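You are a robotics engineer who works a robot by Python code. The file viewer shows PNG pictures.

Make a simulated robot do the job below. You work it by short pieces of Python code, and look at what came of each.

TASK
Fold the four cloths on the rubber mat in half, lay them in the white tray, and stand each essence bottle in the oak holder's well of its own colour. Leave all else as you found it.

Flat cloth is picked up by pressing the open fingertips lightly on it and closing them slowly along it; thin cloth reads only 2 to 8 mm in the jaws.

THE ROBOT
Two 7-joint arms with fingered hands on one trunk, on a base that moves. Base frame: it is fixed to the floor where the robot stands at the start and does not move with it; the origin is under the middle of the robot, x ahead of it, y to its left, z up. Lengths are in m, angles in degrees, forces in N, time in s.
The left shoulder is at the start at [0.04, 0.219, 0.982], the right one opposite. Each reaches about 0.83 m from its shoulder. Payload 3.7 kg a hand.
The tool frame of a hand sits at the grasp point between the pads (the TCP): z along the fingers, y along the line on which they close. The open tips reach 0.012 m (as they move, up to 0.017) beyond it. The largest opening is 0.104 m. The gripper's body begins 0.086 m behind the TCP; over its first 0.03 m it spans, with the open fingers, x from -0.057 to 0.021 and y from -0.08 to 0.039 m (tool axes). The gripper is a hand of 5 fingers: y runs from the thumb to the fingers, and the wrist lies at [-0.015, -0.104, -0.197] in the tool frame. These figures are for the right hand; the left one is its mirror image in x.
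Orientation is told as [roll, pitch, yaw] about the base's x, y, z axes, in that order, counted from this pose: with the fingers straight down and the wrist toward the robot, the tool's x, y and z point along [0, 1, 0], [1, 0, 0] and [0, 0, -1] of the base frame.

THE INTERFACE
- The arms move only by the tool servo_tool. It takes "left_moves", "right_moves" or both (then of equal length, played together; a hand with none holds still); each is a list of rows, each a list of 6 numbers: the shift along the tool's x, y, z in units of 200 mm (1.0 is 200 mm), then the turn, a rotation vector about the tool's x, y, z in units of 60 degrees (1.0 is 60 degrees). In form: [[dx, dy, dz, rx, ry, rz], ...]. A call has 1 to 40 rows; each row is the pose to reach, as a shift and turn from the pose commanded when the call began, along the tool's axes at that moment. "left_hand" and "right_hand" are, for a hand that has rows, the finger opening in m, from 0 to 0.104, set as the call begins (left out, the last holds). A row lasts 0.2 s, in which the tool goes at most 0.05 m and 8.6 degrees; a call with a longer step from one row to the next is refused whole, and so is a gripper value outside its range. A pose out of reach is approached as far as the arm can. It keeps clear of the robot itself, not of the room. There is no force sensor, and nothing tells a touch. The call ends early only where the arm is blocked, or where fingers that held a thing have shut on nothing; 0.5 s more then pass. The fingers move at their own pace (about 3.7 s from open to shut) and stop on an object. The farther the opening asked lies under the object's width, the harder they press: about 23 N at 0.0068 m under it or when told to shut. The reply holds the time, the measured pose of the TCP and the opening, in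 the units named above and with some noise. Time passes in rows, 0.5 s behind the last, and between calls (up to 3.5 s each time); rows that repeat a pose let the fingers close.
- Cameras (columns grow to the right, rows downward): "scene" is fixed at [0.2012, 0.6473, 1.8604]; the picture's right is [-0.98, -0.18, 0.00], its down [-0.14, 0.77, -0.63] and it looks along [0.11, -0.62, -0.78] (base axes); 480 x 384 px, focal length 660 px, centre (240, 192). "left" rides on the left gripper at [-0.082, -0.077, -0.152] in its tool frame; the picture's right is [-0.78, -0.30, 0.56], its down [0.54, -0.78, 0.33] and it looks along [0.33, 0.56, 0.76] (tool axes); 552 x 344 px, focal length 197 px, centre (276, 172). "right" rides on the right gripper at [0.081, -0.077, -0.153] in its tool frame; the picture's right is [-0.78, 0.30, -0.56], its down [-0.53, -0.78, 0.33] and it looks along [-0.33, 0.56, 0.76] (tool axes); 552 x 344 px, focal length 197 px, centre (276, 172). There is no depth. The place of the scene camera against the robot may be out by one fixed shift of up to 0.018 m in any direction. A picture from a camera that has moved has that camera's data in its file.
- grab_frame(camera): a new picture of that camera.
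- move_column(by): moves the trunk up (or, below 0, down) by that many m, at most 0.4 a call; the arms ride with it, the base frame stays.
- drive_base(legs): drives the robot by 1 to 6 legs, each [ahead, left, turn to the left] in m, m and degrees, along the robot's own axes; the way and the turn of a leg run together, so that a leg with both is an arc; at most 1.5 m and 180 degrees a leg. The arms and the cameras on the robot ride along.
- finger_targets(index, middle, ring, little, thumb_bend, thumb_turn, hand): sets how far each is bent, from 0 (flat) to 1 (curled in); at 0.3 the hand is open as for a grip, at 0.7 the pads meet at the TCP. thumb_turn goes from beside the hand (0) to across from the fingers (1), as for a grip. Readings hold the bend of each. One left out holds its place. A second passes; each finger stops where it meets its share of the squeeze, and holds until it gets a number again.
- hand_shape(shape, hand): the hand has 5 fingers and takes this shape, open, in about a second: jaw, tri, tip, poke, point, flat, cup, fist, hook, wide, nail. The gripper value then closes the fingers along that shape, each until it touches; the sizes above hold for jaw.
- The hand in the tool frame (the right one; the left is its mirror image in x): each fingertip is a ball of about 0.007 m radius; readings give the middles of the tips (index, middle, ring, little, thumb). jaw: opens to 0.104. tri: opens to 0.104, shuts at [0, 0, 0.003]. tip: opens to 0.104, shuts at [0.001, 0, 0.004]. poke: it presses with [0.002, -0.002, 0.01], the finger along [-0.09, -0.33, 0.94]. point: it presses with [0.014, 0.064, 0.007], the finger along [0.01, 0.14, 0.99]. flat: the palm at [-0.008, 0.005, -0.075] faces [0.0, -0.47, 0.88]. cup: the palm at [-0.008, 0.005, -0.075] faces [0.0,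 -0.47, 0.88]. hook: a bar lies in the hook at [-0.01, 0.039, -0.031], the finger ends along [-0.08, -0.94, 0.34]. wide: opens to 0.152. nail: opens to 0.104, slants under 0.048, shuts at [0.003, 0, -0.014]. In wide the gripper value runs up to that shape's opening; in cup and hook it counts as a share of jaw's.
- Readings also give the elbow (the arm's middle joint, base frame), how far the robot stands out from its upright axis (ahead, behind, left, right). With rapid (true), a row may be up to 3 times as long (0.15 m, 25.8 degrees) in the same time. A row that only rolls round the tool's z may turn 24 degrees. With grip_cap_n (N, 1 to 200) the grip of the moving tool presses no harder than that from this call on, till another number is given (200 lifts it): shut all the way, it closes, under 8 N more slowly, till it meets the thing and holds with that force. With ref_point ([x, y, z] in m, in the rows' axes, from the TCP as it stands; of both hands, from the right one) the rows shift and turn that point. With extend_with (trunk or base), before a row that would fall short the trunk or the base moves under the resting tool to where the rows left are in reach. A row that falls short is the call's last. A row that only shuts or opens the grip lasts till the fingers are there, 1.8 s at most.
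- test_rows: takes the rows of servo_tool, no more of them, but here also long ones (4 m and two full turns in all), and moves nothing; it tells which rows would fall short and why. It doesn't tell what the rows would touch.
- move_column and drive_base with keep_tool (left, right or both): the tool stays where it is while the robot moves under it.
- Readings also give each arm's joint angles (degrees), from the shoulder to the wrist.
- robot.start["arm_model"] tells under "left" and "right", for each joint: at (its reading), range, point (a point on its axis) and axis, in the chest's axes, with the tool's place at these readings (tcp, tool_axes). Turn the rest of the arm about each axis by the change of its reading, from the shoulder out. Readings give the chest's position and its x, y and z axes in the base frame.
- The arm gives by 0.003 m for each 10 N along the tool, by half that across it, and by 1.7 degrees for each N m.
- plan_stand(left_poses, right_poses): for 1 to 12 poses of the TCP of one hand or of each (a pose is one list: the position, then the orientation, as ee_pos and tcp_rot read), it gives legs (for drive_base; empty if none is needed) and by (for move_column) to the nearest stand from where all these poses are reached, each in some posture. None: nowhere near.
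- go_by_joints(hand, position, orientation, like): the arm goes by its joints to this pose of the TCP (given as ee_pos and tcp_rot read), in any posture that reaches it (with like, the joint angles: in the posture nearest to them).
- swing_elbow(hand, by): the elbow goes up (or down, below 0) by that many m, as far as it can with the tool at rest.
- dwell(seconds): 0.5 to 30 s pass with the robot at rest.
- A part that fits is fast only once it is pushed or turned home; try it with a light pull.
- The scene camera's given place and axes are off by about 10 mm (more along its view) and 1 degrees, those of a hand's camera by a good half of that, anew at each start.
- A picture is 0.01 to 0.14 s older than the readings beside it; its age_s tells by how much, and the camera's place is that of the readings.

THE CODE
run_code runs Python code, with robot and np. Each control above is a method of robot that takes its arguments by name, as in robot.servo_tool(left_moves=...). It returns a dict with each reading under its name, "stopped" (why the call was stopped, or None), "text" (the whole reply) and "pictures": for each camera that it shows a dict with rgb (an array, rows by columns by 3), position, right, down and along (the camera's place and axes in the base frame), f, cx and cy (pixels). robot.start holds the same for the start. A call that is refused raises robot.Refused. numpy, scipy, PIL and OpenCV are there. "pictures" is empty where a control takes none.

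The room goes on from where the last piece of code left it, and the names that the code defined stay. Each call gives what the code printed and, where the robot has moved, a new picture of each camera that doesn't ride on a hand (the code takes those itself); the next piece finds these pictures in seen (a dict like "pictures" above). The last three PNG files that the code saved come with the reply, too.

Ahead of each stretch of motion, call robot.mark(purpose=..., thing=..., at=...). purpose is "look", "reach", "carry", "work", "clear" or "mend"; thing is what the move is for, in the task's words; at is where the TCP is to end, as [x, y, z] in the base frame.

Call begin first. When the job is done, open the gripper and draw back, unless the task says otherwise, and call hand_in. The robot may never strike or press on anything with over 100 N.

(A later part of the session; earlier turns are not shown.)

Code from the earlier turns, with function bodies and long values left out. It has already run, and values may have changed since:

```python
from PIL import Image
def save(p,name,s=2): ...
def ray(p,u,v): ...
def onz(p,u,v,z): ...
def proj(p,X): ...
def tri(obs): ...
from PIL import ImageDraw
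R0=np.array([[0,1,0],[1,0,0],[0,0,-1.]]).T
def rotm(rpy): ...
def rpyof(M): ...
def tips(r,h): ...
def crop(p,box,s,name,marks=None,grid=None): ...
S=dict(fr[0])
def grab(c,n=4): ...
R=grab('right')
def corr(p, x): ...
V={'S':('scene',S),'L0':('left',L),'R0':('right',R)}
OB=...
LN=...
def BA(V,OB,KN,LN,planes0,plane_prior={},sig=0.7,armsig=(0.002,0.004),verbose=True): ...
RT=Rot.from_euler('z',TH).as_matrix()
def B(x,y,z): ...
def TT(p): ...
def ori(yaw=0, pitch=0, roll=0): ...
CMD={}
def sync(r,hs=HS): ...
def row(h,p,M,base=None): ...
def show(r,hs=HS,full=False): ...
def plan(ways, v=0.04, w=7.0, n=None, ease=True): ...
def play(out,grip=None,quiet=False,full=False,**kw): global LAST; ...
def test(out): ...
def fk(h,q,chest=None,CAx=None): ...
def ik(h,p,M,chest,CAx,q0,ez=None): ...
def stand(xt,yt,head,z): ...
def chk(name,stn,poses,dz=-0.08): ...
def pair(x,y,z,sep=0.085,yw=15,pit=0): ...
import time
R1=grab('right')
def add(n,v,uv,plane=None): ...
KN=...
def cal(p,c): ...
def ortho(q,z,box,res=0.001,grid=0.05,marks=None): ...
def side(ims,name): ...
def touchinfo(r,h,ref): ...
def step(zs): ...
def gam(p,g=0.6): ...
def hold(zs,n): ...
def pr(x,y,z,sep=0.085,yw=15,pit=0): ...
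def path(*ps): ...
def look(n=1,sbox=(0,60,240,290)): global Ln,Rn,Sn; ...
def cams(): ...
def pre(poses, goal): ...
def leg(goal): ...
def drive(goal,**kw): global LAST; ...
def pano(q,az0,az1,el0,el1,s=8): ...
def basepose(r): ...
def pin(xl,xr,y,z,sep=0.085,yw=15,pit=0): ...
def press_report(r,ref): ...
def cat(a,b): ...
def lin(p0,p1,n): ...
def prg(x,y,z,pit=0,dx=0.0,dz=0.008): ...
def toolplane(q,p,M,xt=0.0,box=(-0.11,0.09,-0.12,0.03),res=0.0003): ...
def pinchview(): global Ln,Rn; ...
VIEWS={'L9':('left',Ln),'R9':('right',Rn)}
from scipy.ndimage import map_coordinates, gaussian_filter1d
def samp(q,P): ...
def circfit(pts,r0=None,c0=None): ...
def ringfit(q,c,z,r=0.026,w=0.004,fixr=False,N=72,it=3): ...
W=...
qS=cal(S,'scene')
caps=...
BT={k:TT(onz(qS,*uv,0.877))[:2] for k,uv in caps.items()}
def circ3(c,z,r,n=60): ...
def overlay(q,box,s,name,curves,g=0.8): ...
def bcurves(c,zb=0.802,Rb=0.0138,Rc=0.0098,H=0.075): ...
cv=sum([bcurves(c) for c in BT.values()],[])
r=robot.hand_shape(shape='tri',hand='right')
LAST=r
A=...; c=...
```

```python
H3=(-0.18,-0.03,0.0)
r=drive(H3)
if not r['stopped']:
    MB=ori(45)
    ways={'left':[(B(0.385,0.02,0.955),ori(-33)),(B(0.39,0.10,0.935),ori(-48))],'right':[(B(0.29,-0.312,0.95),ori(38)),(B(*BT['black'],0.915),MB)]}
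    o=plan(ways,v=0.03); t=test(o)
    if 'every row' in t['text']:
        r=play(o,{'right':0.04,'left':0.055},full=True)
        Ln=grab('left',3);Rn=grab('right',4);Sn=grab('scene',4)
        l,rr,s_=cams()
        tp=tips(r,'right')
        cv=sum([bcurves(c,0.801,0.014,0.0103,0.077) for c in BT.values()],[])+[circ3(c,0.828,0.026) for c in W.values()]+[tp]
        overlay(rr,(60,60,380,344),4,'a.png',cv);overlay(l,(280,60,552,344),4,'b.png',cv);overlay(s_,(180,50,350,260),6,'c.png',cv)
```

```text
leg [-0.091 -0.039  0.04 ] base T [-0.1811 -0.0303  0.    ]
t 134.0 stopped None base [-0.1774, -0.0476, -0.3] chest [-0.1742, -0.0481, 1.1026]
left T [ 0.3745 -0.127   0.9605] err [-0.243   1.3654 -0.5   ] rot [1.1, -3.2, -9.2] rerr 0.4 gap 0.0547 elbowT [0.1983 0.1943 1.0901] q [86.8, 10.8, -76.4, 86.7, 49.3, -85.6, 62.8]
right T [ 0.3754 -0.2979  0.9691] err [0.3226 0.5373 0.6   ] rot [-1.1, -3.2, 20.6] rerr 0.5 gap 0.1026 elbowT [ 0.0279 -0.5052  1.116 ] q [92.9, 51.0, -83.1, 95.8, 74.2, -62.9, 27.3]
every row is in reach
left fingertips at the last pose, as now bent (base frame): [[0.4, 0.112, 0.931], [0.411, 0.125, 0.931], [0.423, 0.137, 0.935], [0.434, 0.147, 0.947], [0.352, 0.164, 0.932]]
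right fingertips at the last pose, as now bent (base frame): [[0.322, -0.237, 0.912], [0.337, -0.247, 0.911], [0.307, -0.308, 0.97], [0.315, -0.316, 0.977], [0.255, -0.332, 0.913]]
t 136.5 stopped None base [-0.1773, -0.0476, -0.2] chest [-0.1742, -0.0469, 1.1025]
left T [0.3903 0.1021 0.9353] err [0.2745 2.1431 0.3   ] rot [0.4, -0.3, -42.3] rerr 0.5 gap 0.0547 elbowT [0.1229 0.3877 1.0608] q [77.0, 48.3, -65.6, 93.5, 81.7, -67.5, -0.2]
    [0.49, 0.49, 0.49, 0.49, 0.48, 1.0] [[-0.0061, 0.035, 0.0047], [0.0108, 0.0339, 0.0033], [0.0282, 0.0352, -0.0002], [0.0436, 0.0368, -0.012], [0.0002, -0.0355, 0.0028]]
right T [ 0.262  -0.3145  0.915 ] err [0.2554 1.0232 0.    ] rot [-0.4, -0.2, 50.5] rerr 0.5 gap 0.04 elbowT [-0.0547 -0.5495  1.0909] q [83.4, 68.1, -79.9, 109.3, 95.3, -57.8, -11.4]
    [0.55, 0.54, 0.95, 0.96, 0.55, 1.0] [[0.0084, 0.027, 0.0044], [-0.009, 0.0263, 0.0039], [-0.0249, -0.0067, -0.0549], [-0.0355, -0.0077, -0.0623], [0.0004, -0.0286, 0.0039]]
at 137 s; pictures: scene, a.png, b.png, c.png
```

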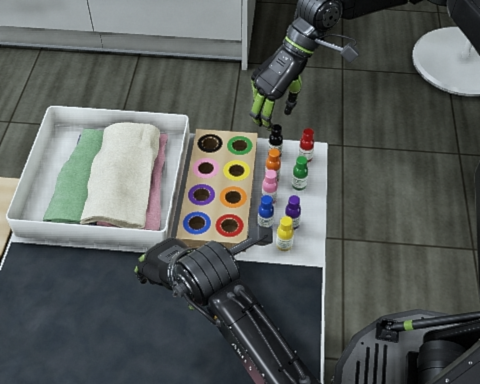

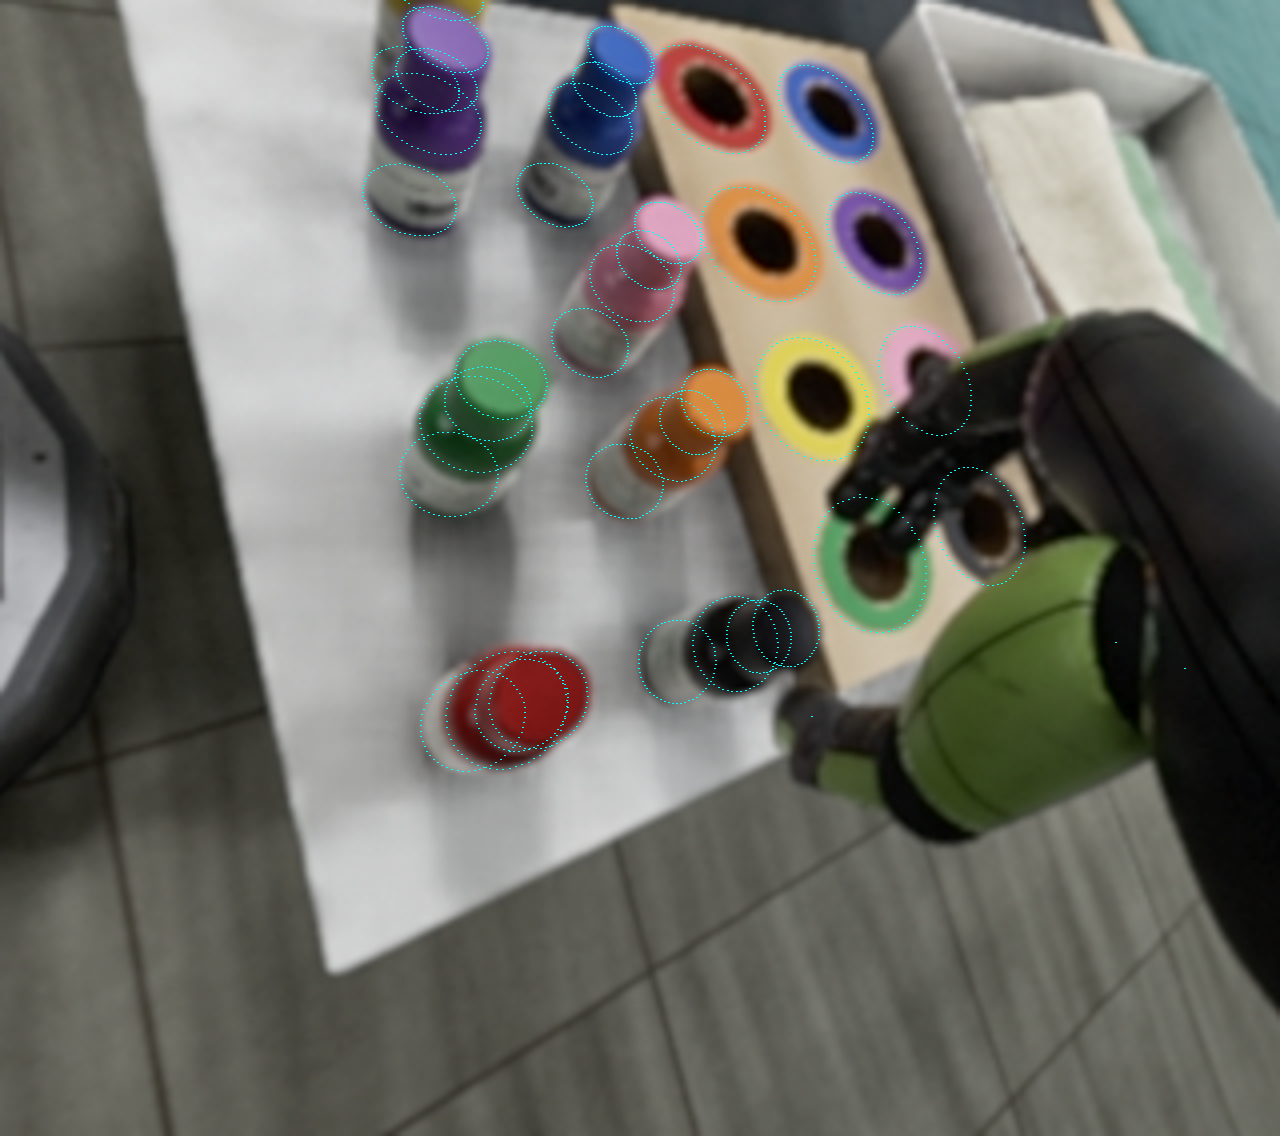

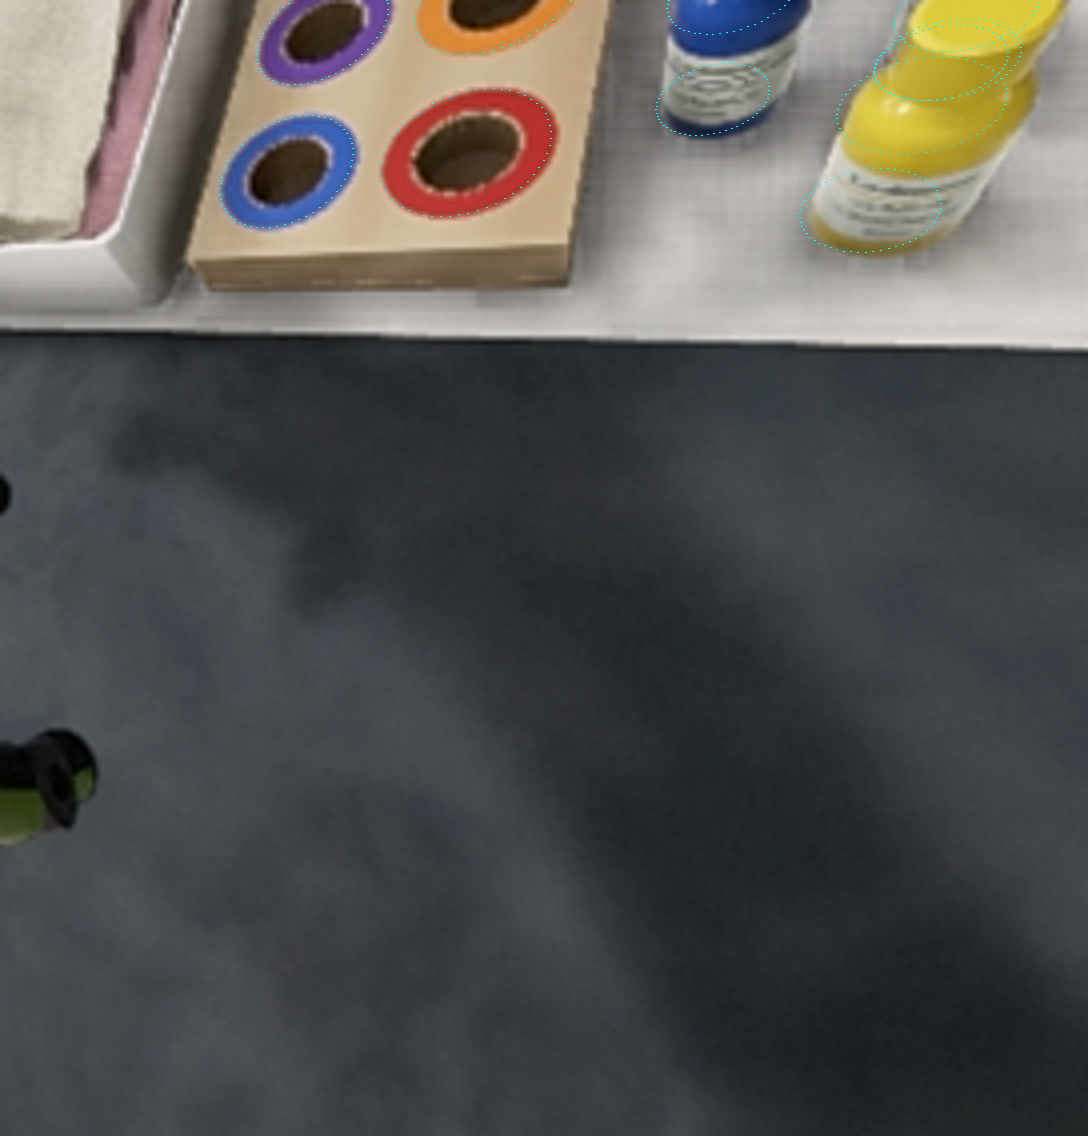

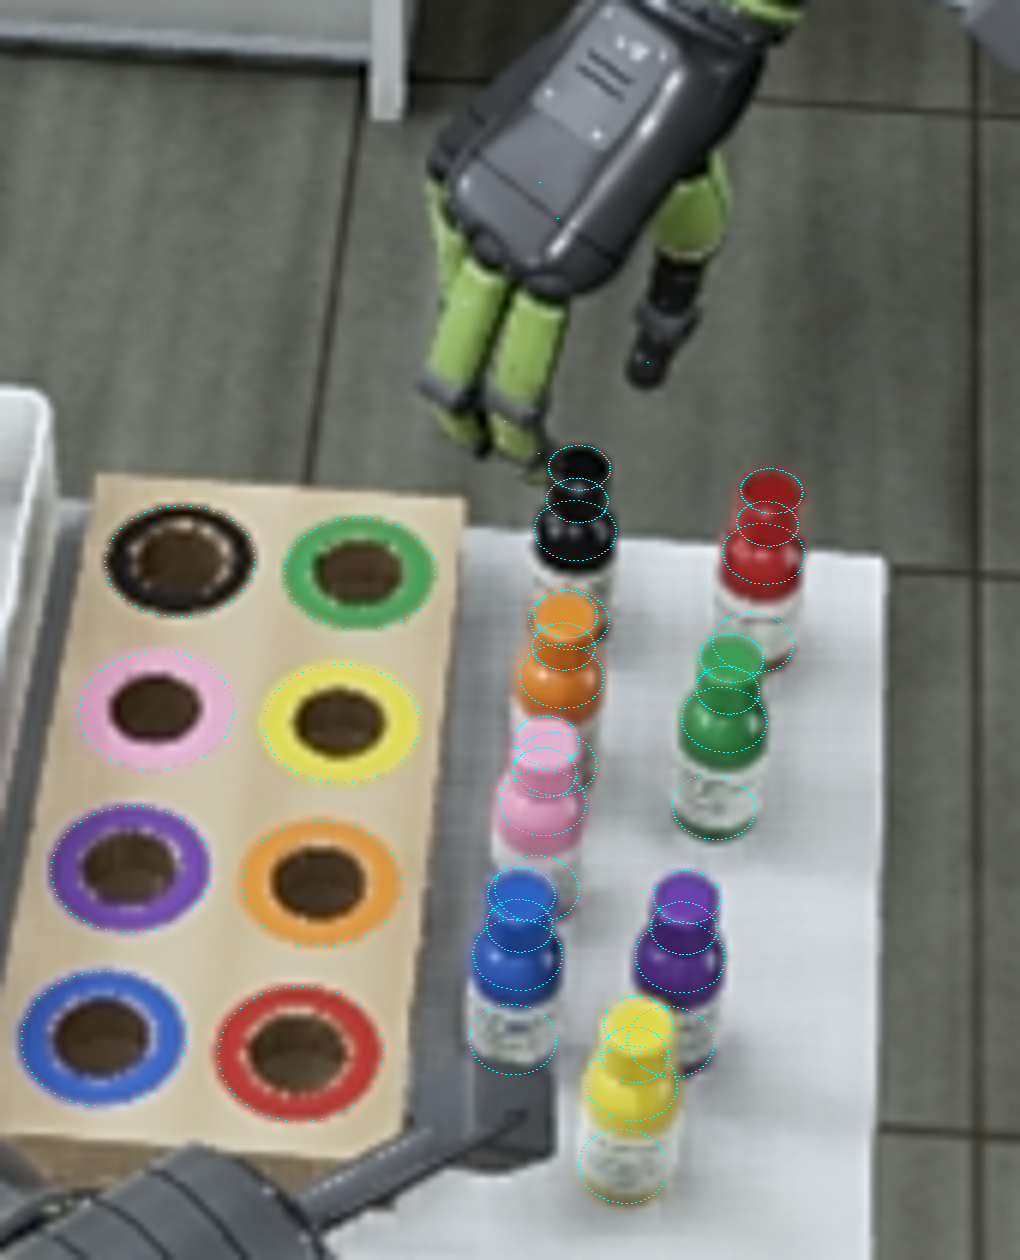

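```python
VIEWS['R13']=('right',Rn); VIEWS['L13']=('left',Ln); S13=Sn
CMD['right']=(CMD['right'][0]+B(0,0.0008,0),CMD['right'][1])
ZG=0.8775
r=play(plan({'right':[(B(*BT['black'],ZG),MB)]},v=0.015),full=True)
def blook(k,extra=[],n=3):
    global Ln,Rn,Sn,l,rr,s_
    Ln=grab('left',n);Rn=grab('right',n);Sn=grab('scene',n); l,rr,s_=cams()
    p=np.array(LAST['right_ee_pos']); mid=p-[0,0,0.03]
    ims=[]
    for q,hw,s in [(rr,60,7),(l,40,7),(s_,40,7)]:
        u,v=proj(q,mid).astype(int); hh=60
        ims.append(overlay(q,(u-hw,v-hh,u+hw,v+hh),s,None,extra+[tips(LAST,'right')[[0,1,4]]],0.65))
    side(ims,'a.png')
blook('black',bcurves(BT['black'],0.801,0.014,0.0103,0.077))
```

```text
t 137.8 stopped None base [-0.1773, -0.0476, -0.2] chest [-0.1742, -0.0468, 1.1024]
right T [ 0.2624 -0.3158  0.8774] err [ 0.7233 -0.3299 -0.1   ] rot [-0.4, -0.2, 50.5] rerr 0.5 gap 0.04 elbowT [-0.0559 -0.5492  1.08  ] q [78.8, 68.1, -81.4, 108.9, 92.6, -53.0, -12.6]
    [0.55, 0.54, 0.95, 0.96, 0.55, 1.0] [[0.0084, 0.027, 0.0044], [-0.009, 0.0263, 0.0039], [-0.0249, -0.0067, -0.0549], [-0.0355, -0.0077, -0.0623], [0.0004, -0.0286, 0.0039]]
at 138 s; pictures: scene, a.png
```

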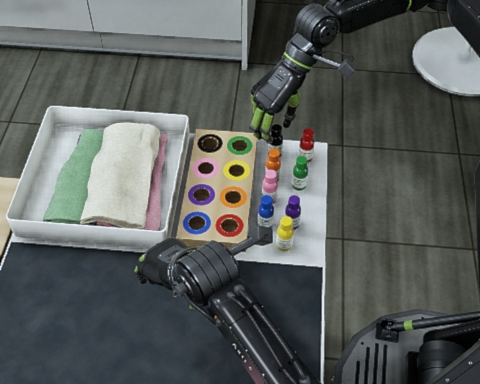

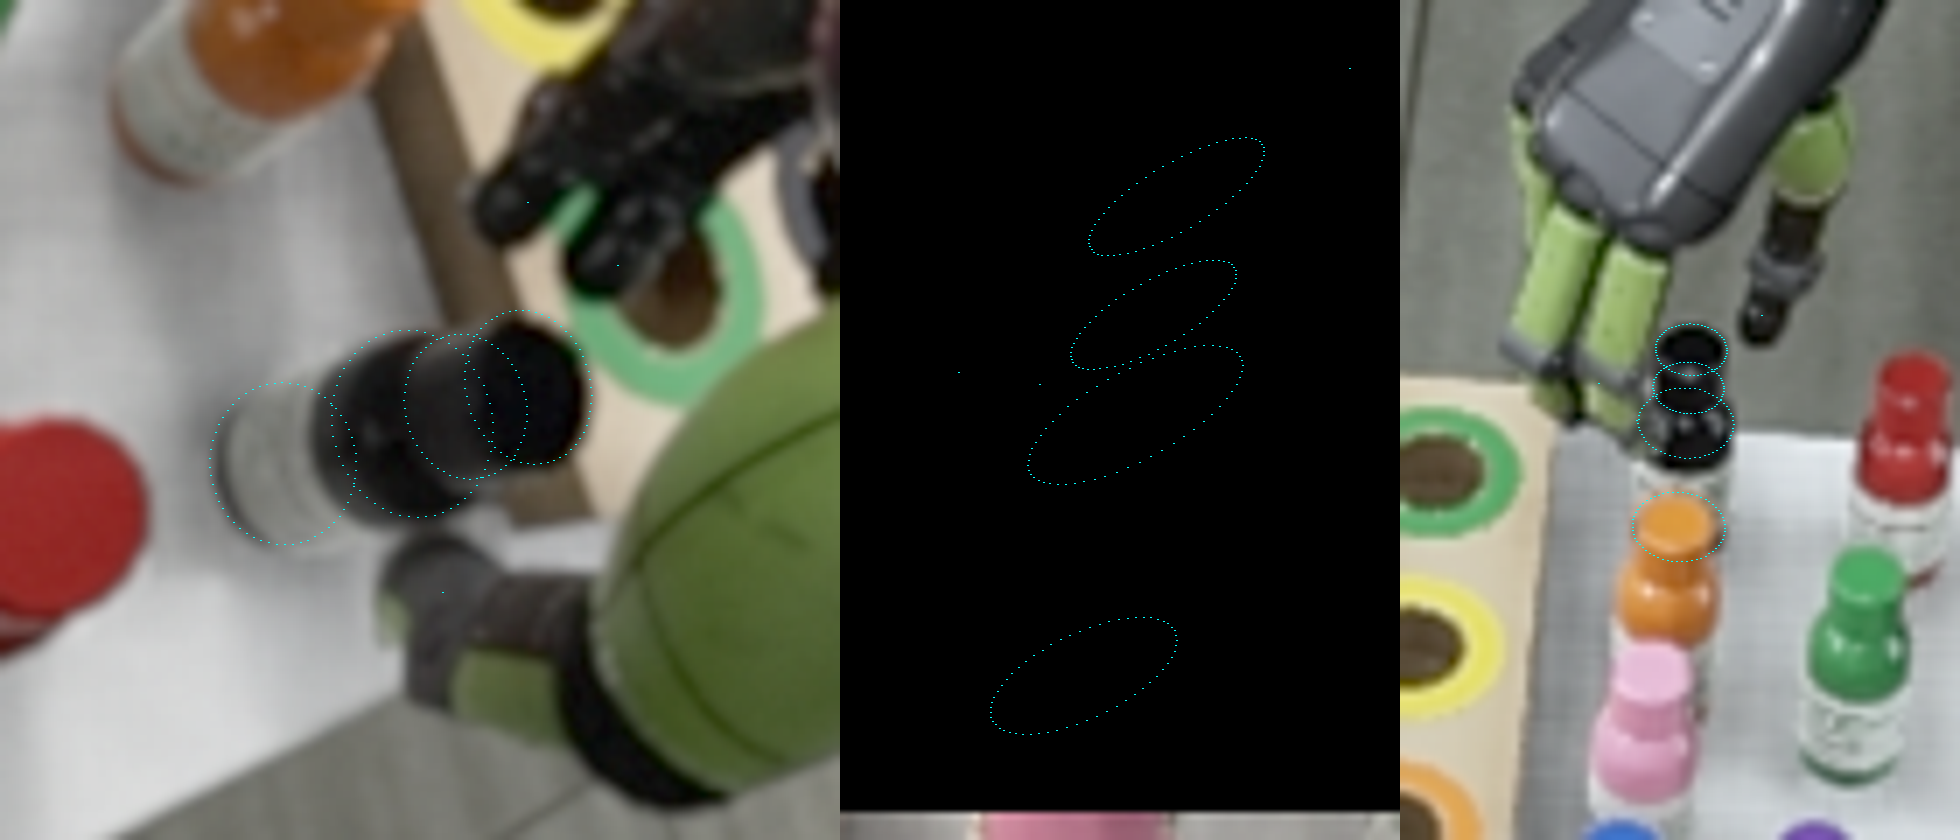

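```python
R14=Rn
r=play({'right':[CMD['right']]*4},{'right':0.0},grip_cap_n=10,full=True)
def blook(extra=[],n=3,name='a.png'):
    global Rn,Sn,rr,s_
    Rn=grab('right',n);Sn=grab('scene',n); rr,s_=cal(Rn,'right'),cal(Sn,'scene')
    p=np.array(LAST['right_ee_pos']); mid=p-[0,0,0.035]
    ims=[]
    for q,hw,s in [(rr,62,7),(s_,40,7)]:
        u,v=proj(q,mid).astype(int); hh=55
        ims.append(overlay(q,(u-hw,v-hh,u+hw,v+hh),s,None,extra,0.65))
    side(ims,name); return ims
blook(bcurves(BT['black'],0.801,0.014,0.0103,0.077));
```

```text
t 140.3 stopped None base [-0.1773, -0.0476, -0.2] chest [-0.1743, -0.0468, 1.1025]
right T [ 0.2624 -0.3159  0.8779] err [ 0.7134 -0.4294  0.4   ] rot [-0.4, -0.2, 50.5] rerr 0.5 gap 0.0144 elbowT [-0.0559 -0.5492  1.08  ] q [78.8, 68.1, -81.4, 108.9, 92.6, -53.0, -12.6]
    [0.66, 0.66, 1.0, 1.0, 0.64, 1.0] [[0.0096, 0.0124, 0.0039], [-0.0088, 0.0129, 0.0039], [-0.0239, -0.0071, -0.0644], [-0.0355, -0.0073, -0.0692], [0.0013, -0.0156, 0.0024]]
at 140 s; pictures: scene, a.png
```

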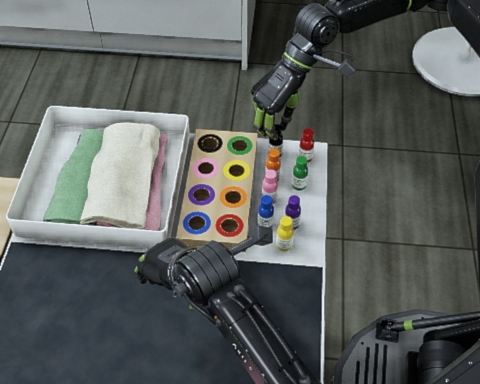

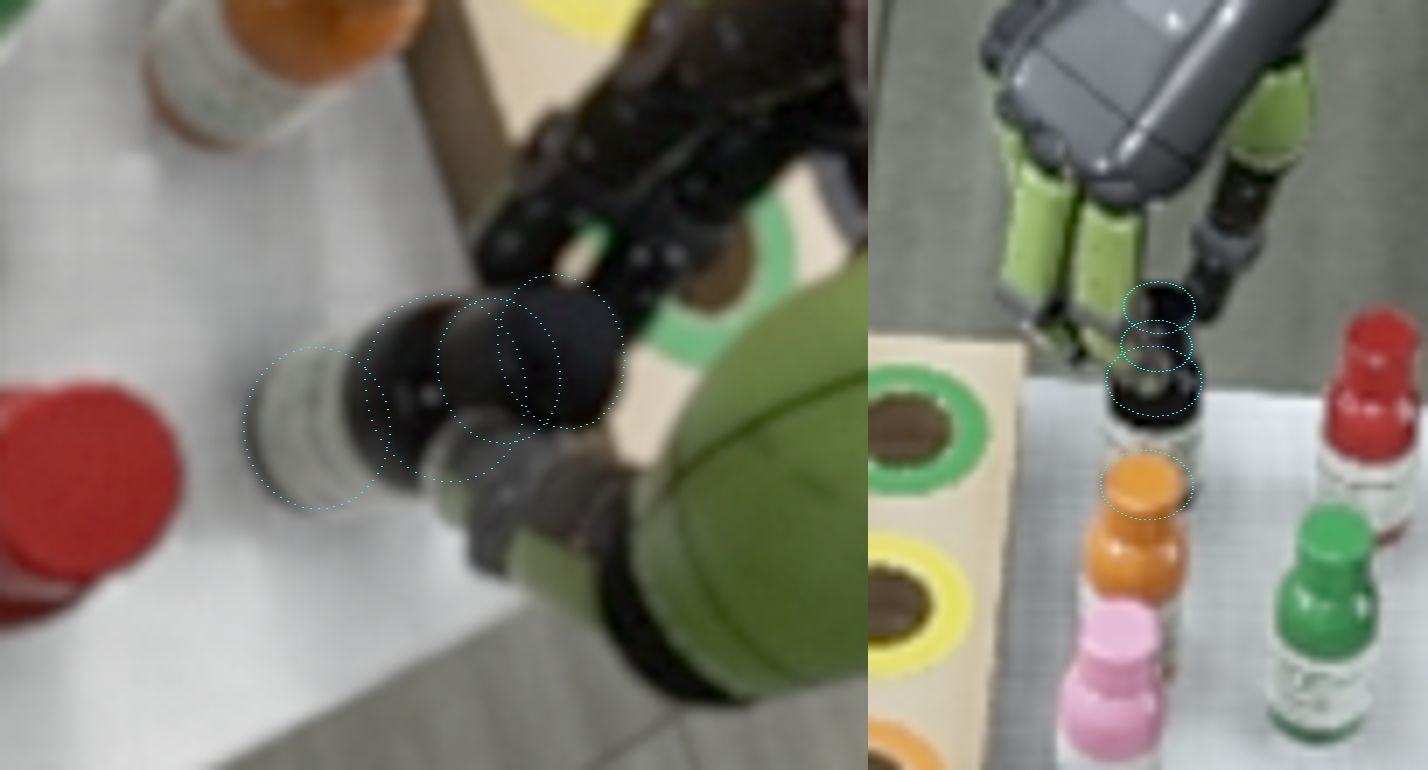

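```python
R15=Rn
def unroll(q,c,zb=0.801,R=0.014,tilt=(0,0)):
    cam=TT(q['position']); a0=np.arctan2(cam[1]-c[1],cam[0]-c[0])
    a=a0+np.radians(np.arange(-80,80,0.6)); h=np.arange(0.055,-0.008,-0.00015)
    P=np.stack(np.broadcast_arrays(c[0]+R*np.cos(a)[None,:]+tilt[0]*h[:,None],c[1]+R*np.sin(a)[None,:]+tilt[1]*h[:,None],zb+h[:,None]),-1)@RT.T
    I,ok=samp(q,P); im=Image.fromarray((255*(I/255)**0.7).astype(np.uint8)); d=ImageDraw.Draw(im,'RGBA')
    for hh in np.arange(0,0.051,0.01): y=(0.055-hh)/0.00015; d.line([(0,y),(im.width,y)],fill=(0,255,255,120))
    return im
q13=cal(VIEWS['R13'][1],'right')
side([unroll(q13,BT[k]) for k in ('purple','blue','pink','green','orange','black')]+[unroll(cal(R15,'right'),BT['black'])],'a.png')
side([unroll(cal(S13,'scene'),BT[k]) for k in ('purple','blue','green','yellow','red')]+[unroll(cal(VIEWS['L13'][1],'left'),BT[k]) for k in ('blue','yellow')],'b.png')
```

```text
at 140 s; pictures: a.png, b.png
```

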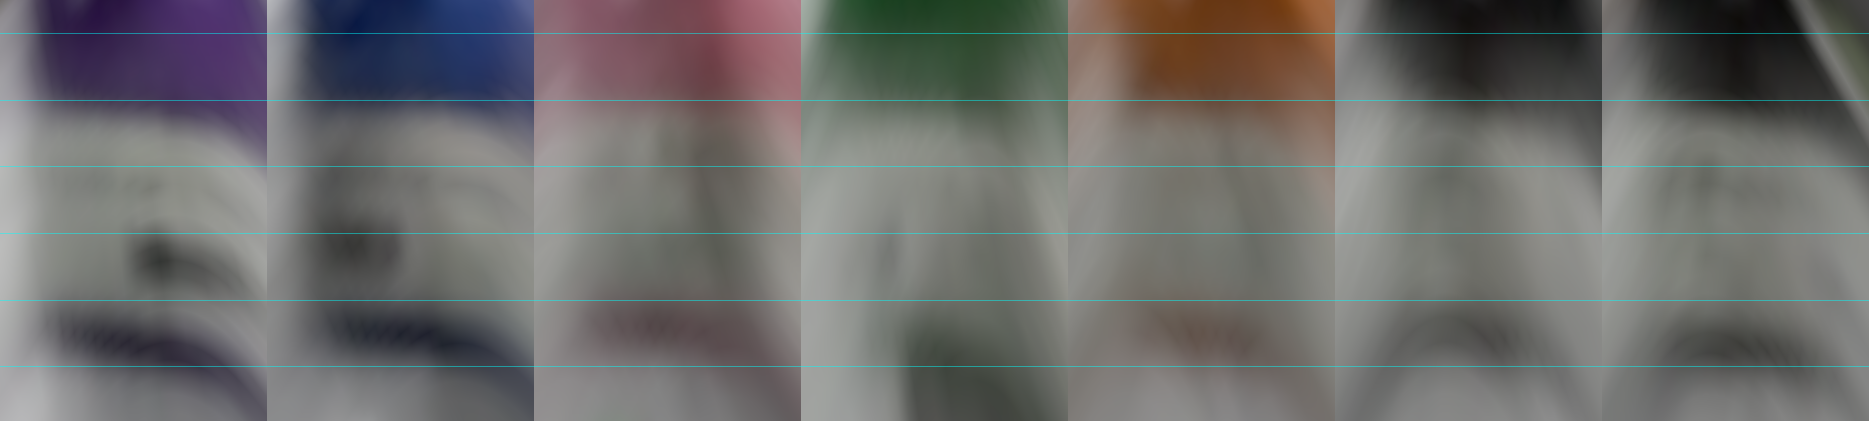

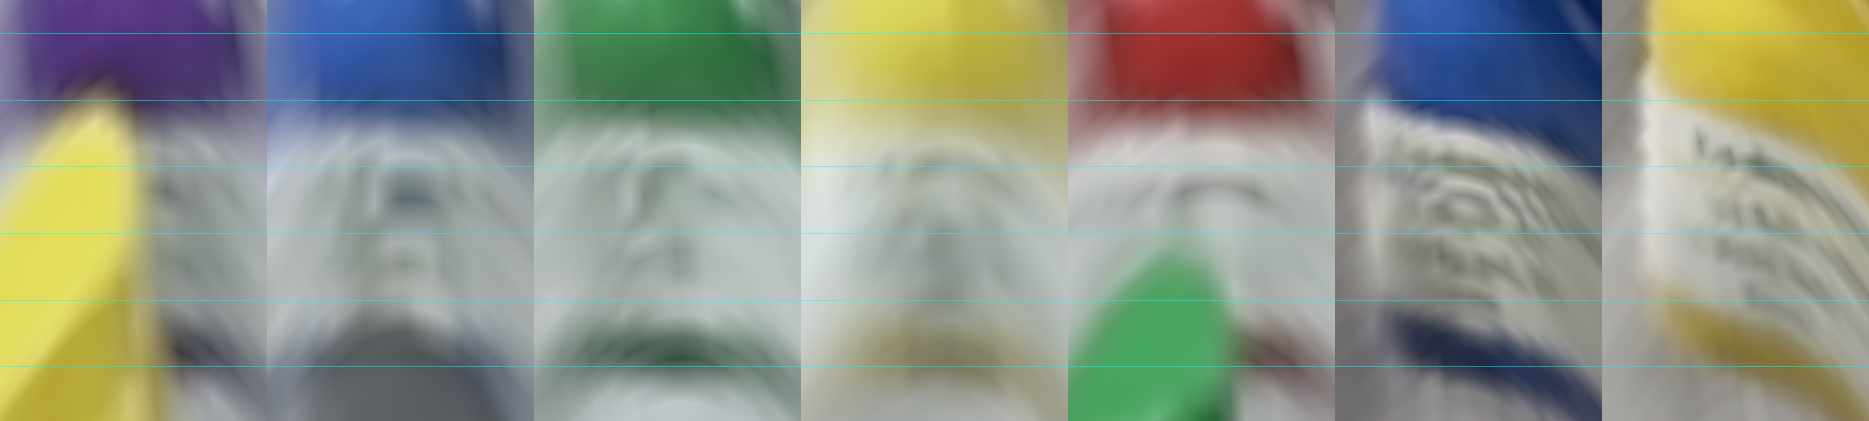

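```python
def arcfit(q,c,z,r=0.014,span=70,w=0.0035,it=4):
    c=np.array(c[:2],float); cam=TT(q['position'])
    for k in range(it):
        a=np.arctan2(cam[1]-c[1],cam[0]-c[0])+np.radians(np.linspace(-span,span,41)); rs=np.arange(r-w,r+w,0.0001); D=np.stack([np.cos(a),np.sin(a)],-1)
        P2=c+D[:,None,:]*rs[None,:,None]; P=np.concatenate([P2,np.full(P2.shape[:2]+(1,),z)],-1)@RT.T
        I,ok=samp(q,P)
        n=len(rs); col=(I[15:26,-n//4:].mean((0,1))-I[15:26,:n//4].mean((0,1))); col/=np.linalg.norm(col)
        G=gaussian_filter1d(I@col,6,axis=1,order=1); j=G.argmax(1)
        good=ok.all(1)&(j>1)&(j<n-2)&(G.max(1)>0.3*np.median(G.max(1)))
        if good.sum()<10: return None
        c,_,res=circfit(P2[np.arange(len(a)),j][good],r,c); w=max(0.002,w*0.75)
    inl=np.abs(res)<0.0006
    return c,int(inl.sum()),float(np.sqrt(np.mean(res[inl]**2)))
for k in BT:
    out=[]
    for nm,q in [('R13',q13),('R14',cal(R14,'right')),('R15',cal(R15,'right')),('S',qS),('R1',cal(R1,'right'))]:
        f=arcfit(q,BT[k],0.838)
        if f: out.append('%s %s n%d'%(nm,np.round((f[0]-BT[k])*1000,1),f[1]))
    print(k,' | '.join(out))
for nm,q in [('R13',q13),('R14',cal(R14,'right'))]:
    for k in W:
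        f=ringfit(q,W[k],0.828)
        if f and f[2]>30: print(nm,'well',k,np.round((f[0]-W[k])*1000,1),'%.4f'%f[1],f[2])
    for k in BT:
        f=ringfit(q,BT[k],0.878,0.0103,0.003)
        if f and f[2]>30: print(nm,'cap',k,np.round((f[0]-BT[k])*1000,1),'%.4f'%f[1],f[2])
```

```text
black R13 [ 0.4 -1.2] n41 | R14 [ 0.2 -1.2] n41 | R15 [-0.1 -1.1] n41 | S [-0.4 -0.7] n41 | R1 [ 0.2 -0.1] n41
red R13 [0.7 0.5] n37 | R14 [0.3 0.3] n40 | R15 [0.3 0.3] n40 | S [0.3 1. ] n41
orange R13 [ 0.8 -0.5] n40 | R14 [ 0.7 -0.4] n40 | R15 [ 0.6 -0.4] n41 | S [-0.6  0.3] n29 | R1 [0.8 0.2] n39
green R13 [ 0.2 -0.1] n41 | R14 [ 0.1 -0.1] n41 | R15 [ 0.1 -0.1] n41 | S [-0.5  1.4] n40 | R1 [0.9 0.6] n39
pink R13 [0.9 0.7] n40 | R14 [0.6 0.9] n40 | R15 [0.8 0.9] n41 | S [-0.   2.2] n40 | R1 [0.7 0.9] n39
blue R13 [1.1 0.6] n35 | R14 [1.2 0.8] n35 | R15 [1.  0.9] n35 | S [-0.4  1. ] n41
purple R13 [ 1.  -0.5] n41 | R14 [ 0.9 -0.3] n37 | R15 [ 0.9 -0.3] n37 | S [-0.7  0.1] n27
yellow R13 [-0.2 -0.5] n11 | R14 [ 7.4 -1.9] n27 | R15 [ 7.4 -2.1] n27 | S [-1.   0.9] n41
R13 well blue [4.4 1.7] 0.0255 65
R13 well purple [4.  0.9] 0.0258 66
R13 well pink [4.2 1.7] 0.0259 39
R13 well red [3.7 1.6] 0.0255 63
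R13 well orange [3.3 1. ] 0.0262 66
R13 well yellow [2.9 0.4] 0.0260 47
R13 well green [ 2.9 -0.4] 0.0262 55
R13 cap black [-0.  -1.3] 0.0103 52
R13 cap red [0.5 0.3] 0.0102 57
R13 cap orange [0.6 0.4] 0.0103 56
R13 cap green [1.1 0.8] 0.0101 51
R13 cap pink [2.1 1.5] 0.0110 53
R13 cap blue [0.4 0.9] 0.0097 49
R13 cap purple [1.3 0.9] 0.0105 50
R13 cap yellow [1.  0.5] 0.0118 55
R14 well blue [4.6 2. ] 0.0256 66
R14 well purple [4.2 1.1] 0.0259 67
R14 well pink [4.7 1.5] 0.0264 46
R14 well red [3.8 1.9] 0.0256 63
R14 well orange [3.7 1.1] 0.0263 58
R14 well yellow [3.6 0.4] 0.0262 48
R14 cap black [-0.9 -0.9] 0.0099 52
R14 cap red [0.4 0.3] 0.0103 55
R14 cap orange [0.1 0.6] 0.0104 47
R14 cap green [1.1 0.9] 0.0102 47
R14 cap pink [1.4 1.5] 0.0112 43
R14 cap blue [0.5 0.6] 0.0115 40
R14 cap purple [1.3 1.3] 0.0104 56
at 140 s; pictures: none, as the robot has not moved
```

```python
VIEWS['R14']=('right',R14)
V2={**V,**{k:VIEWS[k] for k in ('R10','R12','L10','L12','R13','R14','L13','R9','L9')}}
import copy
OB2={k:(v[0],dict(v[1])) for k,v in OB.items() if not k.startswith(('w_','c_','t_'))}
def add2(n,v,uv,pl):
    OB2.setdefault(n,(pl,{}))[1][v]=uv
for v in ['S','R0','R1','R10','R12','L10','L12','R13','R14','L13','R9','L9']:
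    q=cal(V2[v][1],V2[v][0])
    for k,c in W.items():
        f=ringfit(q,c,0.828)
        if f and f[2]>=(40 if v in('R9','L9') else 46) and k not in ('pink',) or (f and k=='pink' and f[2]>=44):
            add2('w_'+k,v,tuple(proj(q,B(*f[0],0.828)))+(0.25 if f[2]>60 else 0.6,),'hold')
    if v in ('S','R0','R1','R13','R14','L13'):
        for k in BT:
            if k=='yellow' and v in('R13','R14'): continue
            f=arcfit(q,BT[k],0.838)
            if f and f[1]>=35 and np.abs(f[0]-BT[k]).max()<0.004: add2('l_'+k,v,tuple(proj(q,B(*f[0],0.838)))+(0.45,),'label')
            f=ringfit(q,BT[k],0.878,0.0103,0.003)
            if f and f[2]>=45 and abs(f[1]-0.0103)<0.0006: add2('c_'+k,v,tuple(proj(q,B(*f[0],0.878)))+(0.5,),'cap')
OB2={k:v for k,v in OB2.items() if len(v[1])>1}
KN2=[(v,X_,uv,s*(1.5 if v=='S' else 2)) for v,X_,uv,s in KN]
t0=time.time()
cc2,vv2,pz2,X2,Q2=BA(V2,OB2,KN2,LN,{'hold':0.828,'mat':0.806,'cap':0.878,'label':0.838},verbose=False)
print(time.time()-t0)
for k in X2:
    if k[1]=='_' and k[0] in 'wlc': print(k,TT(X2[k]))
for v in vv2: print(v,vv2[v]*1000)
```

```text
code70:8: RuntimeWarning: invalid value encountered in divide
  n=len(rs); col=(I[15:26,-n//4:].mean((0,1))-I[15:26,:n//4].mean((0,1))); col/=np.linalg.norm(col)
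cost
32.095039376363886
{'scene': array([ 0.0103,  0.0046,  0.0181, -0.0109, -0.0038, -0.0095]), 'left': array([-0.0063, -0.0065, -0.0067,  0.013 , -0.0006,  0.0028]), 'right': array([-0.0003, -0.0024,  0.0007, -0.0084, -0.0031, -0.0087])}
{'hold': np.float64(0.827699021773907), 'mat': np.float64(0.8064622078041629), 'cap': np.float64(0.8754290523127679), 'label': np.float64(0.8354688885378185)}
{'hold': np.float64(0.002275487997634103), 'mat': np.float64(0.00256185052044835), 'cap': np.float64(0.0023324358888003566), 'label': np.float64(0.002338138235322417)}
8.391327619552612
w_blue [ 0.3979 -0.1011  0.8277]
w_purple [ 0.3977 -0.1693  0.8278]
w_pink [ 0.3976 -0.2375  0.8281]
w_black [ 0.3973 -0.3058  0.8276]
w_red [ 0.3357 -0.1012  0.8274]
w_orange [ 0.3355 -0.1691  0.8276]
w_yellow [ 0.3355 -0.2372  0.8276]
w_green [ 0.335  -0.3056  0.8277]
l_black [ 0.2612 -0.316   0.8358]
c_black [ 0.2612 -0.3158  0.8749]
l_red [ 0.1968 -0.31    0.8355]
c_red [ 0.1969 -0.31    0.8753]
c_orange [ 0.262  -0.2481  0.8756]
l_green [ 0.2075 -0.2348  0.8352]
c_green [ 0.2081 -0.2341  0.8756]
l_pink [ 0.2655 -0.1938  0.8352]
l_blue [ 0.269  -0.1317  0.8358]
c_blue [ 0.2689 -0.1317  0.8755]
c_purple [ 0.2185 -0.1351  0.8757]
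l_yellow [ 0.2303 -0.0861  0.8355]
l_orange [ 0.2626 -0.2491  0.8353]
l_purple [ 0.2182 -0.1364  0.8355]
L0 [ 0.0389  0.6816 -0.8585 -1.3811 -0.2592 -2.1913]
R0 [ 1.8834 -0.7457 -0.0746 -2.8881  2.3287  1.911 ]
L1 [ 0.4015  0.7267 -0.764  -0.4964  0.1982  0.364 ]
R1 [ 1.4475 -0.3404 -0.5542 -2.4199  2.0851  2.4832]
L2 [-0.4364 -0.5096 -0.1538  1.3161 -0.5327  1.0111]
R2 [-1.0628 -0.3409  0.242  -0.5994 -2.1495 -0.4135]
R10 [-0.399   0.2395  0.1188  0.1686 -0.3925 -0.764 ]
R12 [-0.4682  0.0199 -0.1286 -0.136  -0.5491 -0.9009]
L10 [ 0.0129 -0.1758 -0.5637  0.6101  0.842   0.5548]
L12 [ 0.045  -0.2653 -0.5808  1.0801  1.0406  0.6493]
R13 [-0.4647  0.2238  0.7287  1.703  -1.1113 -1.6575]
R14 [-0.4358  0.3629  0.8632  2.0515 -0.5004 -2.256 ]
L13 [-1.235  -0.2316  0.8326  0.3306 -1.3056  0.7913]
R9 [-0.5875  0.3758 -0.7927 -0.3453 -0.4888  0.0231]
L9 [-0.2926 -1.0268  1.0429  0.6733 -0.444  -0.243 ]
at 140 s; pictures: none, as the robot has not moved
```

```python
cc=cc2; ZH,ZL,ZC,ZB=0.8277,0.8355,0.8754,0.7995
W={k:TT(X2['w_'+k])[:2] for k in W}; BT={k:TT(X2['l_'+k])[:2] for k in BT}
def tcpT(): return TT(CMD['right'][0])
def inhand(q,dz,guess):
    f=arcfit(q,guess,ZL+dz); return f
g=arcfit(cal(R15,'right'),BT['black'],ZL); OFF0=g[0]-TT(np.array(LAST['right_ee_pos']))[:2]; print('in-hand offset',OFF0*1000,g[1:])
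ZHOV=ZG+(ZH-ZB)+0.006
def hovercheck(k,off0):
    global Rn,Sn,rr,s_
    Rn=grab('right',3);Sn=grab('scene',3); rr,s_=cal(Rn,'right'),cal(Sn,'scene')
    p=tcpT(); dz=p[2]-ZG
    f=arcfit(rr,p[:2]+off0,ZL+dz); fs=arcfit(s_,p[:2]+off0,ZL+dz)
    w=ringfit(rr,W[k],ZH,0.0262,0.004,fixr=True)
    pm=TT(Rn['position'])-TT(CMD['right'][1]@np.array([0.081,-0.077,-0.153]))
    off=f[0]-pm[:2]; base=f[0]+(off-off0)*1.1
    print('label',f[0],f[1],'off now',off*1000,'was',off0*1000,'| well',w[0],w[2],'| base-well mm',(base-w[0])*1000,'| scene label-well',None if fs is None else ((fs[0]-W[k])*1000,fs[1]))
    cv=[circ3(w[0],ZH,0.0262),circ3(w[0],ZH,0.016),circ3(f[0],ZL+dz,0.014),circ3(base,ZB+dz,0.014)]
    ims=[]
    for q,hw,s in [(rr,55,7),(s_,35,7)]:
        u,v=proj(q,B(*W[k],0.86)).astype(int); ims.append(overlay(q,(u-hw,v-45,u+hw,v+45),s,None,cv,0.65))
    side(ims,'a.png')
    return base-w[0]
def pmeas(p): return TT(p['position'])-TT(CMD['right'][1]@np.array([0.081,-0.077,-0.153]))
OFF0=g[0]-pmeas(R15)[:2]; print(OFF0*1000, 'cmd offset',(g[0]-tcpT()[:2])*1000)
k='black'; tgt=W[k]-(g[0]-tcpT()[:2]); p0=tcpT()
robot.mark(purpose='carry',thing='black essence bottle',at=list(B(*tgt,0.882)))
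o=plan({'right':[(B(*p0[:2],0.912),MB),(B(*(0.5*(p0[:2]+tgt)),0.932),MB),(B(*tgt,0.922),MB),(B(*tgt,ZHOV),MB)]},v=0.025)
r=play(o,full=True)
e=hovercheck(k,OFF0)
```

```text
in-hand offset [-1.0365 -0.4055] (41, 0.0002384717209377272)
[ 0.1782 -1.815 ] cmd offset [-0.3231 -0.8349]
t 142.5 stopped None base [-0.1774, -0.0476, -0.2] chest [-0.1735, -0.0467, 1.102]
right T [ 0.3986 -0.3052  0.9123] err [ 0.9154 -0.2657  0.6   ] rot [-0.4, -0.1, 50.5] rerr 0.5 gap 0.0155 elbowT [ 0.0545 -0.4828  1.0859] q [85.0, 44.9, -79.8, 73.9, 99.3, -61.0, -25.3]
    [0.66, 0.66, 1.0, 1.0, 0.63, 1.0] [[0.0096, 0.0124, 0.0039], [-0.0088, 0.0129, 0.0039], [-0.0251, -0.0041, -0.065], [-0.0374, -0.0062, -0.0697], [0.0013, -0.0156, 0.0024]]
label [ 0.3978 -0.3059] 41 off now [ 0.3629 -1.953 ] was [ 0.1782 -1.815 ] | well [ 0.3987 -0.3072] 50 | base-well mm [-0.7005  1.087 ] | scene label-well (array([-0.1803, -0.3461]), 41)
at 143 s; pictures: scene, a.png
```

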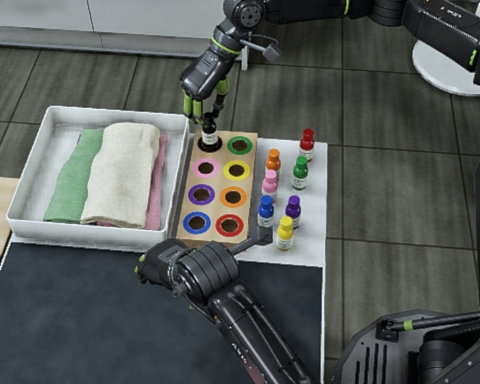

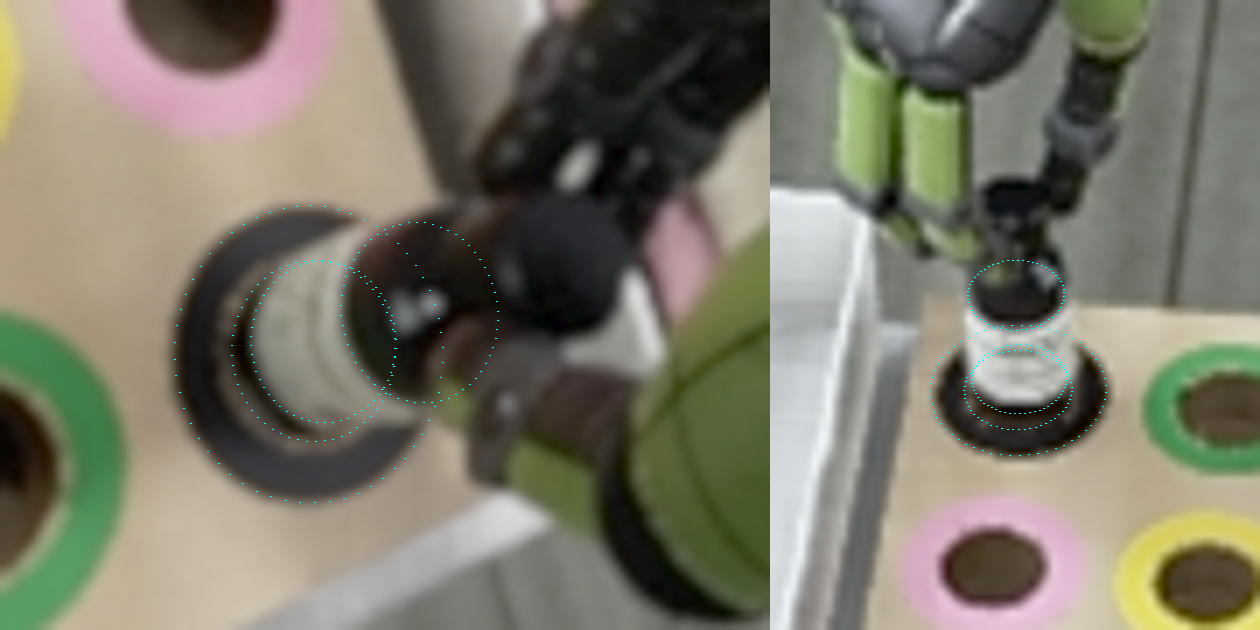

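```python
tgt=tcpT()[:2]+np.array([0.0006,-0.0008])
def down(tgt,zs):
    o={'right':[(B(*tgt,z),MB) for z in zs]}
    r=play(o,quiet=True); p=TT(np.array(r['right_ee_pos'])); print('z cmd %.4f'%zs[-1],'err',(p-tcpT())*1000,'gap',r['right_finger_gap'],r['right_fingertips'][0],r['right_fingertips'][4]); return r
r=down(tgt,[0.908,0.903,0.897,0.891,0.886])
Rn=grab('right',3); rr=cal(Rn,'right'); f=arcfit(rr,tgt,ZL+0.886-ZG); print('off',(f[0]-pmeas(Rn)[:2])*1000,f[1])
blook([circ3(W['black'],ZH,0.0262),circ3(f[0],ZL+0.886-ZG,0.014)]);
```

```text
z cmd 0.8860 err [0.8727 0.0767 0.8   ] gap 0.0155 [0.0096, 0.0124, 0.0039] [0.0013, -0.0156, 0.0024]
off [ 0.4889 -1.9916] 41
at 144 s; pictures: scene, a.png
```

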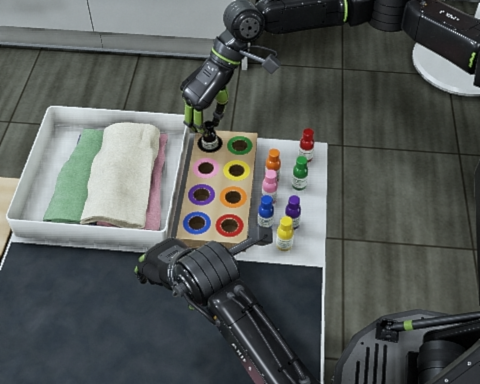

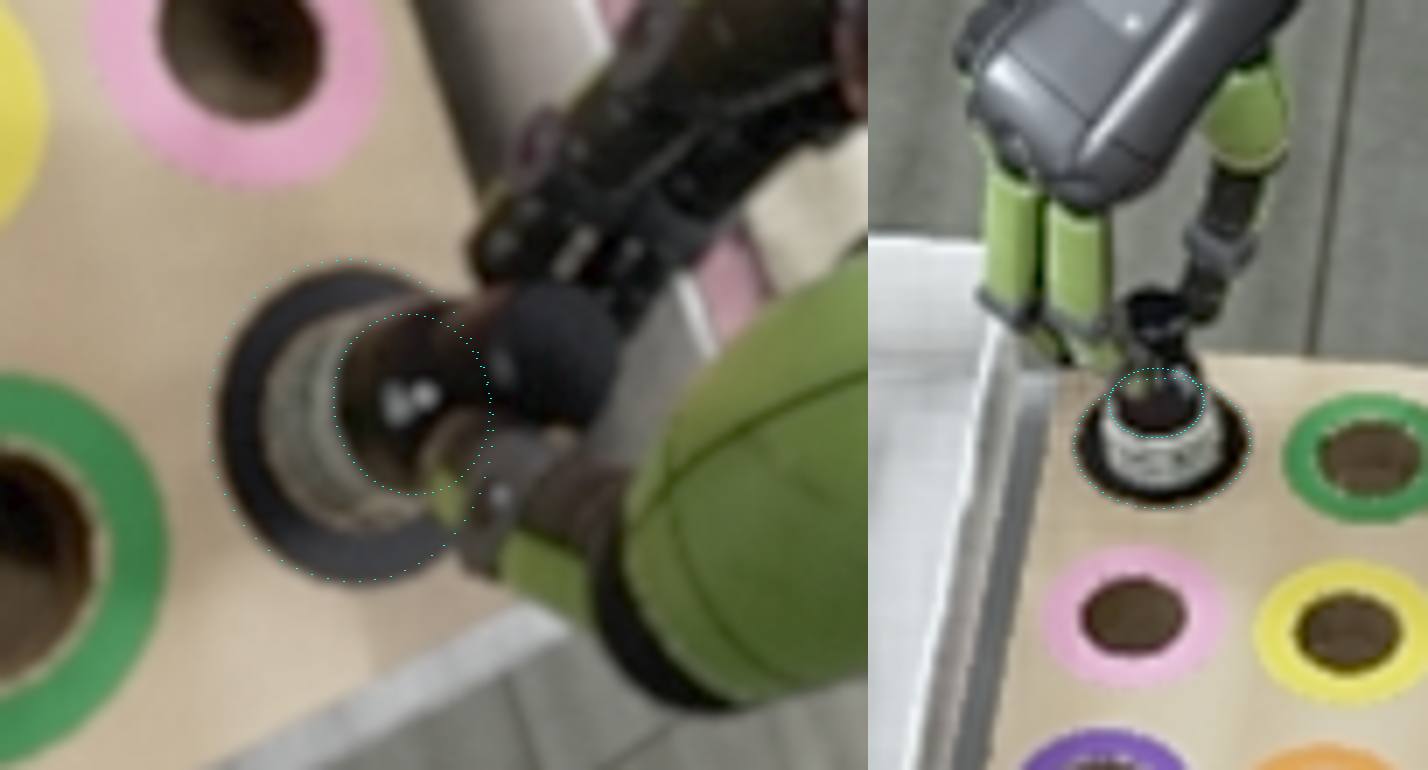

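```python
for z in (0.8825,0.8795):
    r=down(tgt,[z])
    Rn=grab('right',3); rr=cal(Rn,'right'); f=arcfit(rr,tgt,ZL+z-ZG); print('off',(f[0]-pmeas(Rn)[:2])*1000,f[1],'cam z',(pmeas(Rn)[2]-z)*1000)
    if r['right_ee_pos'][2]-z>0.0017: break
```

```text
z cmd 0.8825 err [0.7832 0.1861 3.6   ] gap 0.0158 [0.0096, 0.0124, 0.0039] [0.0013, -0.0156, 0.0024]
off [ 2.511  -2.0034] 38 cam z 2.5000000000000577
at 144 s; pictures: scene
```

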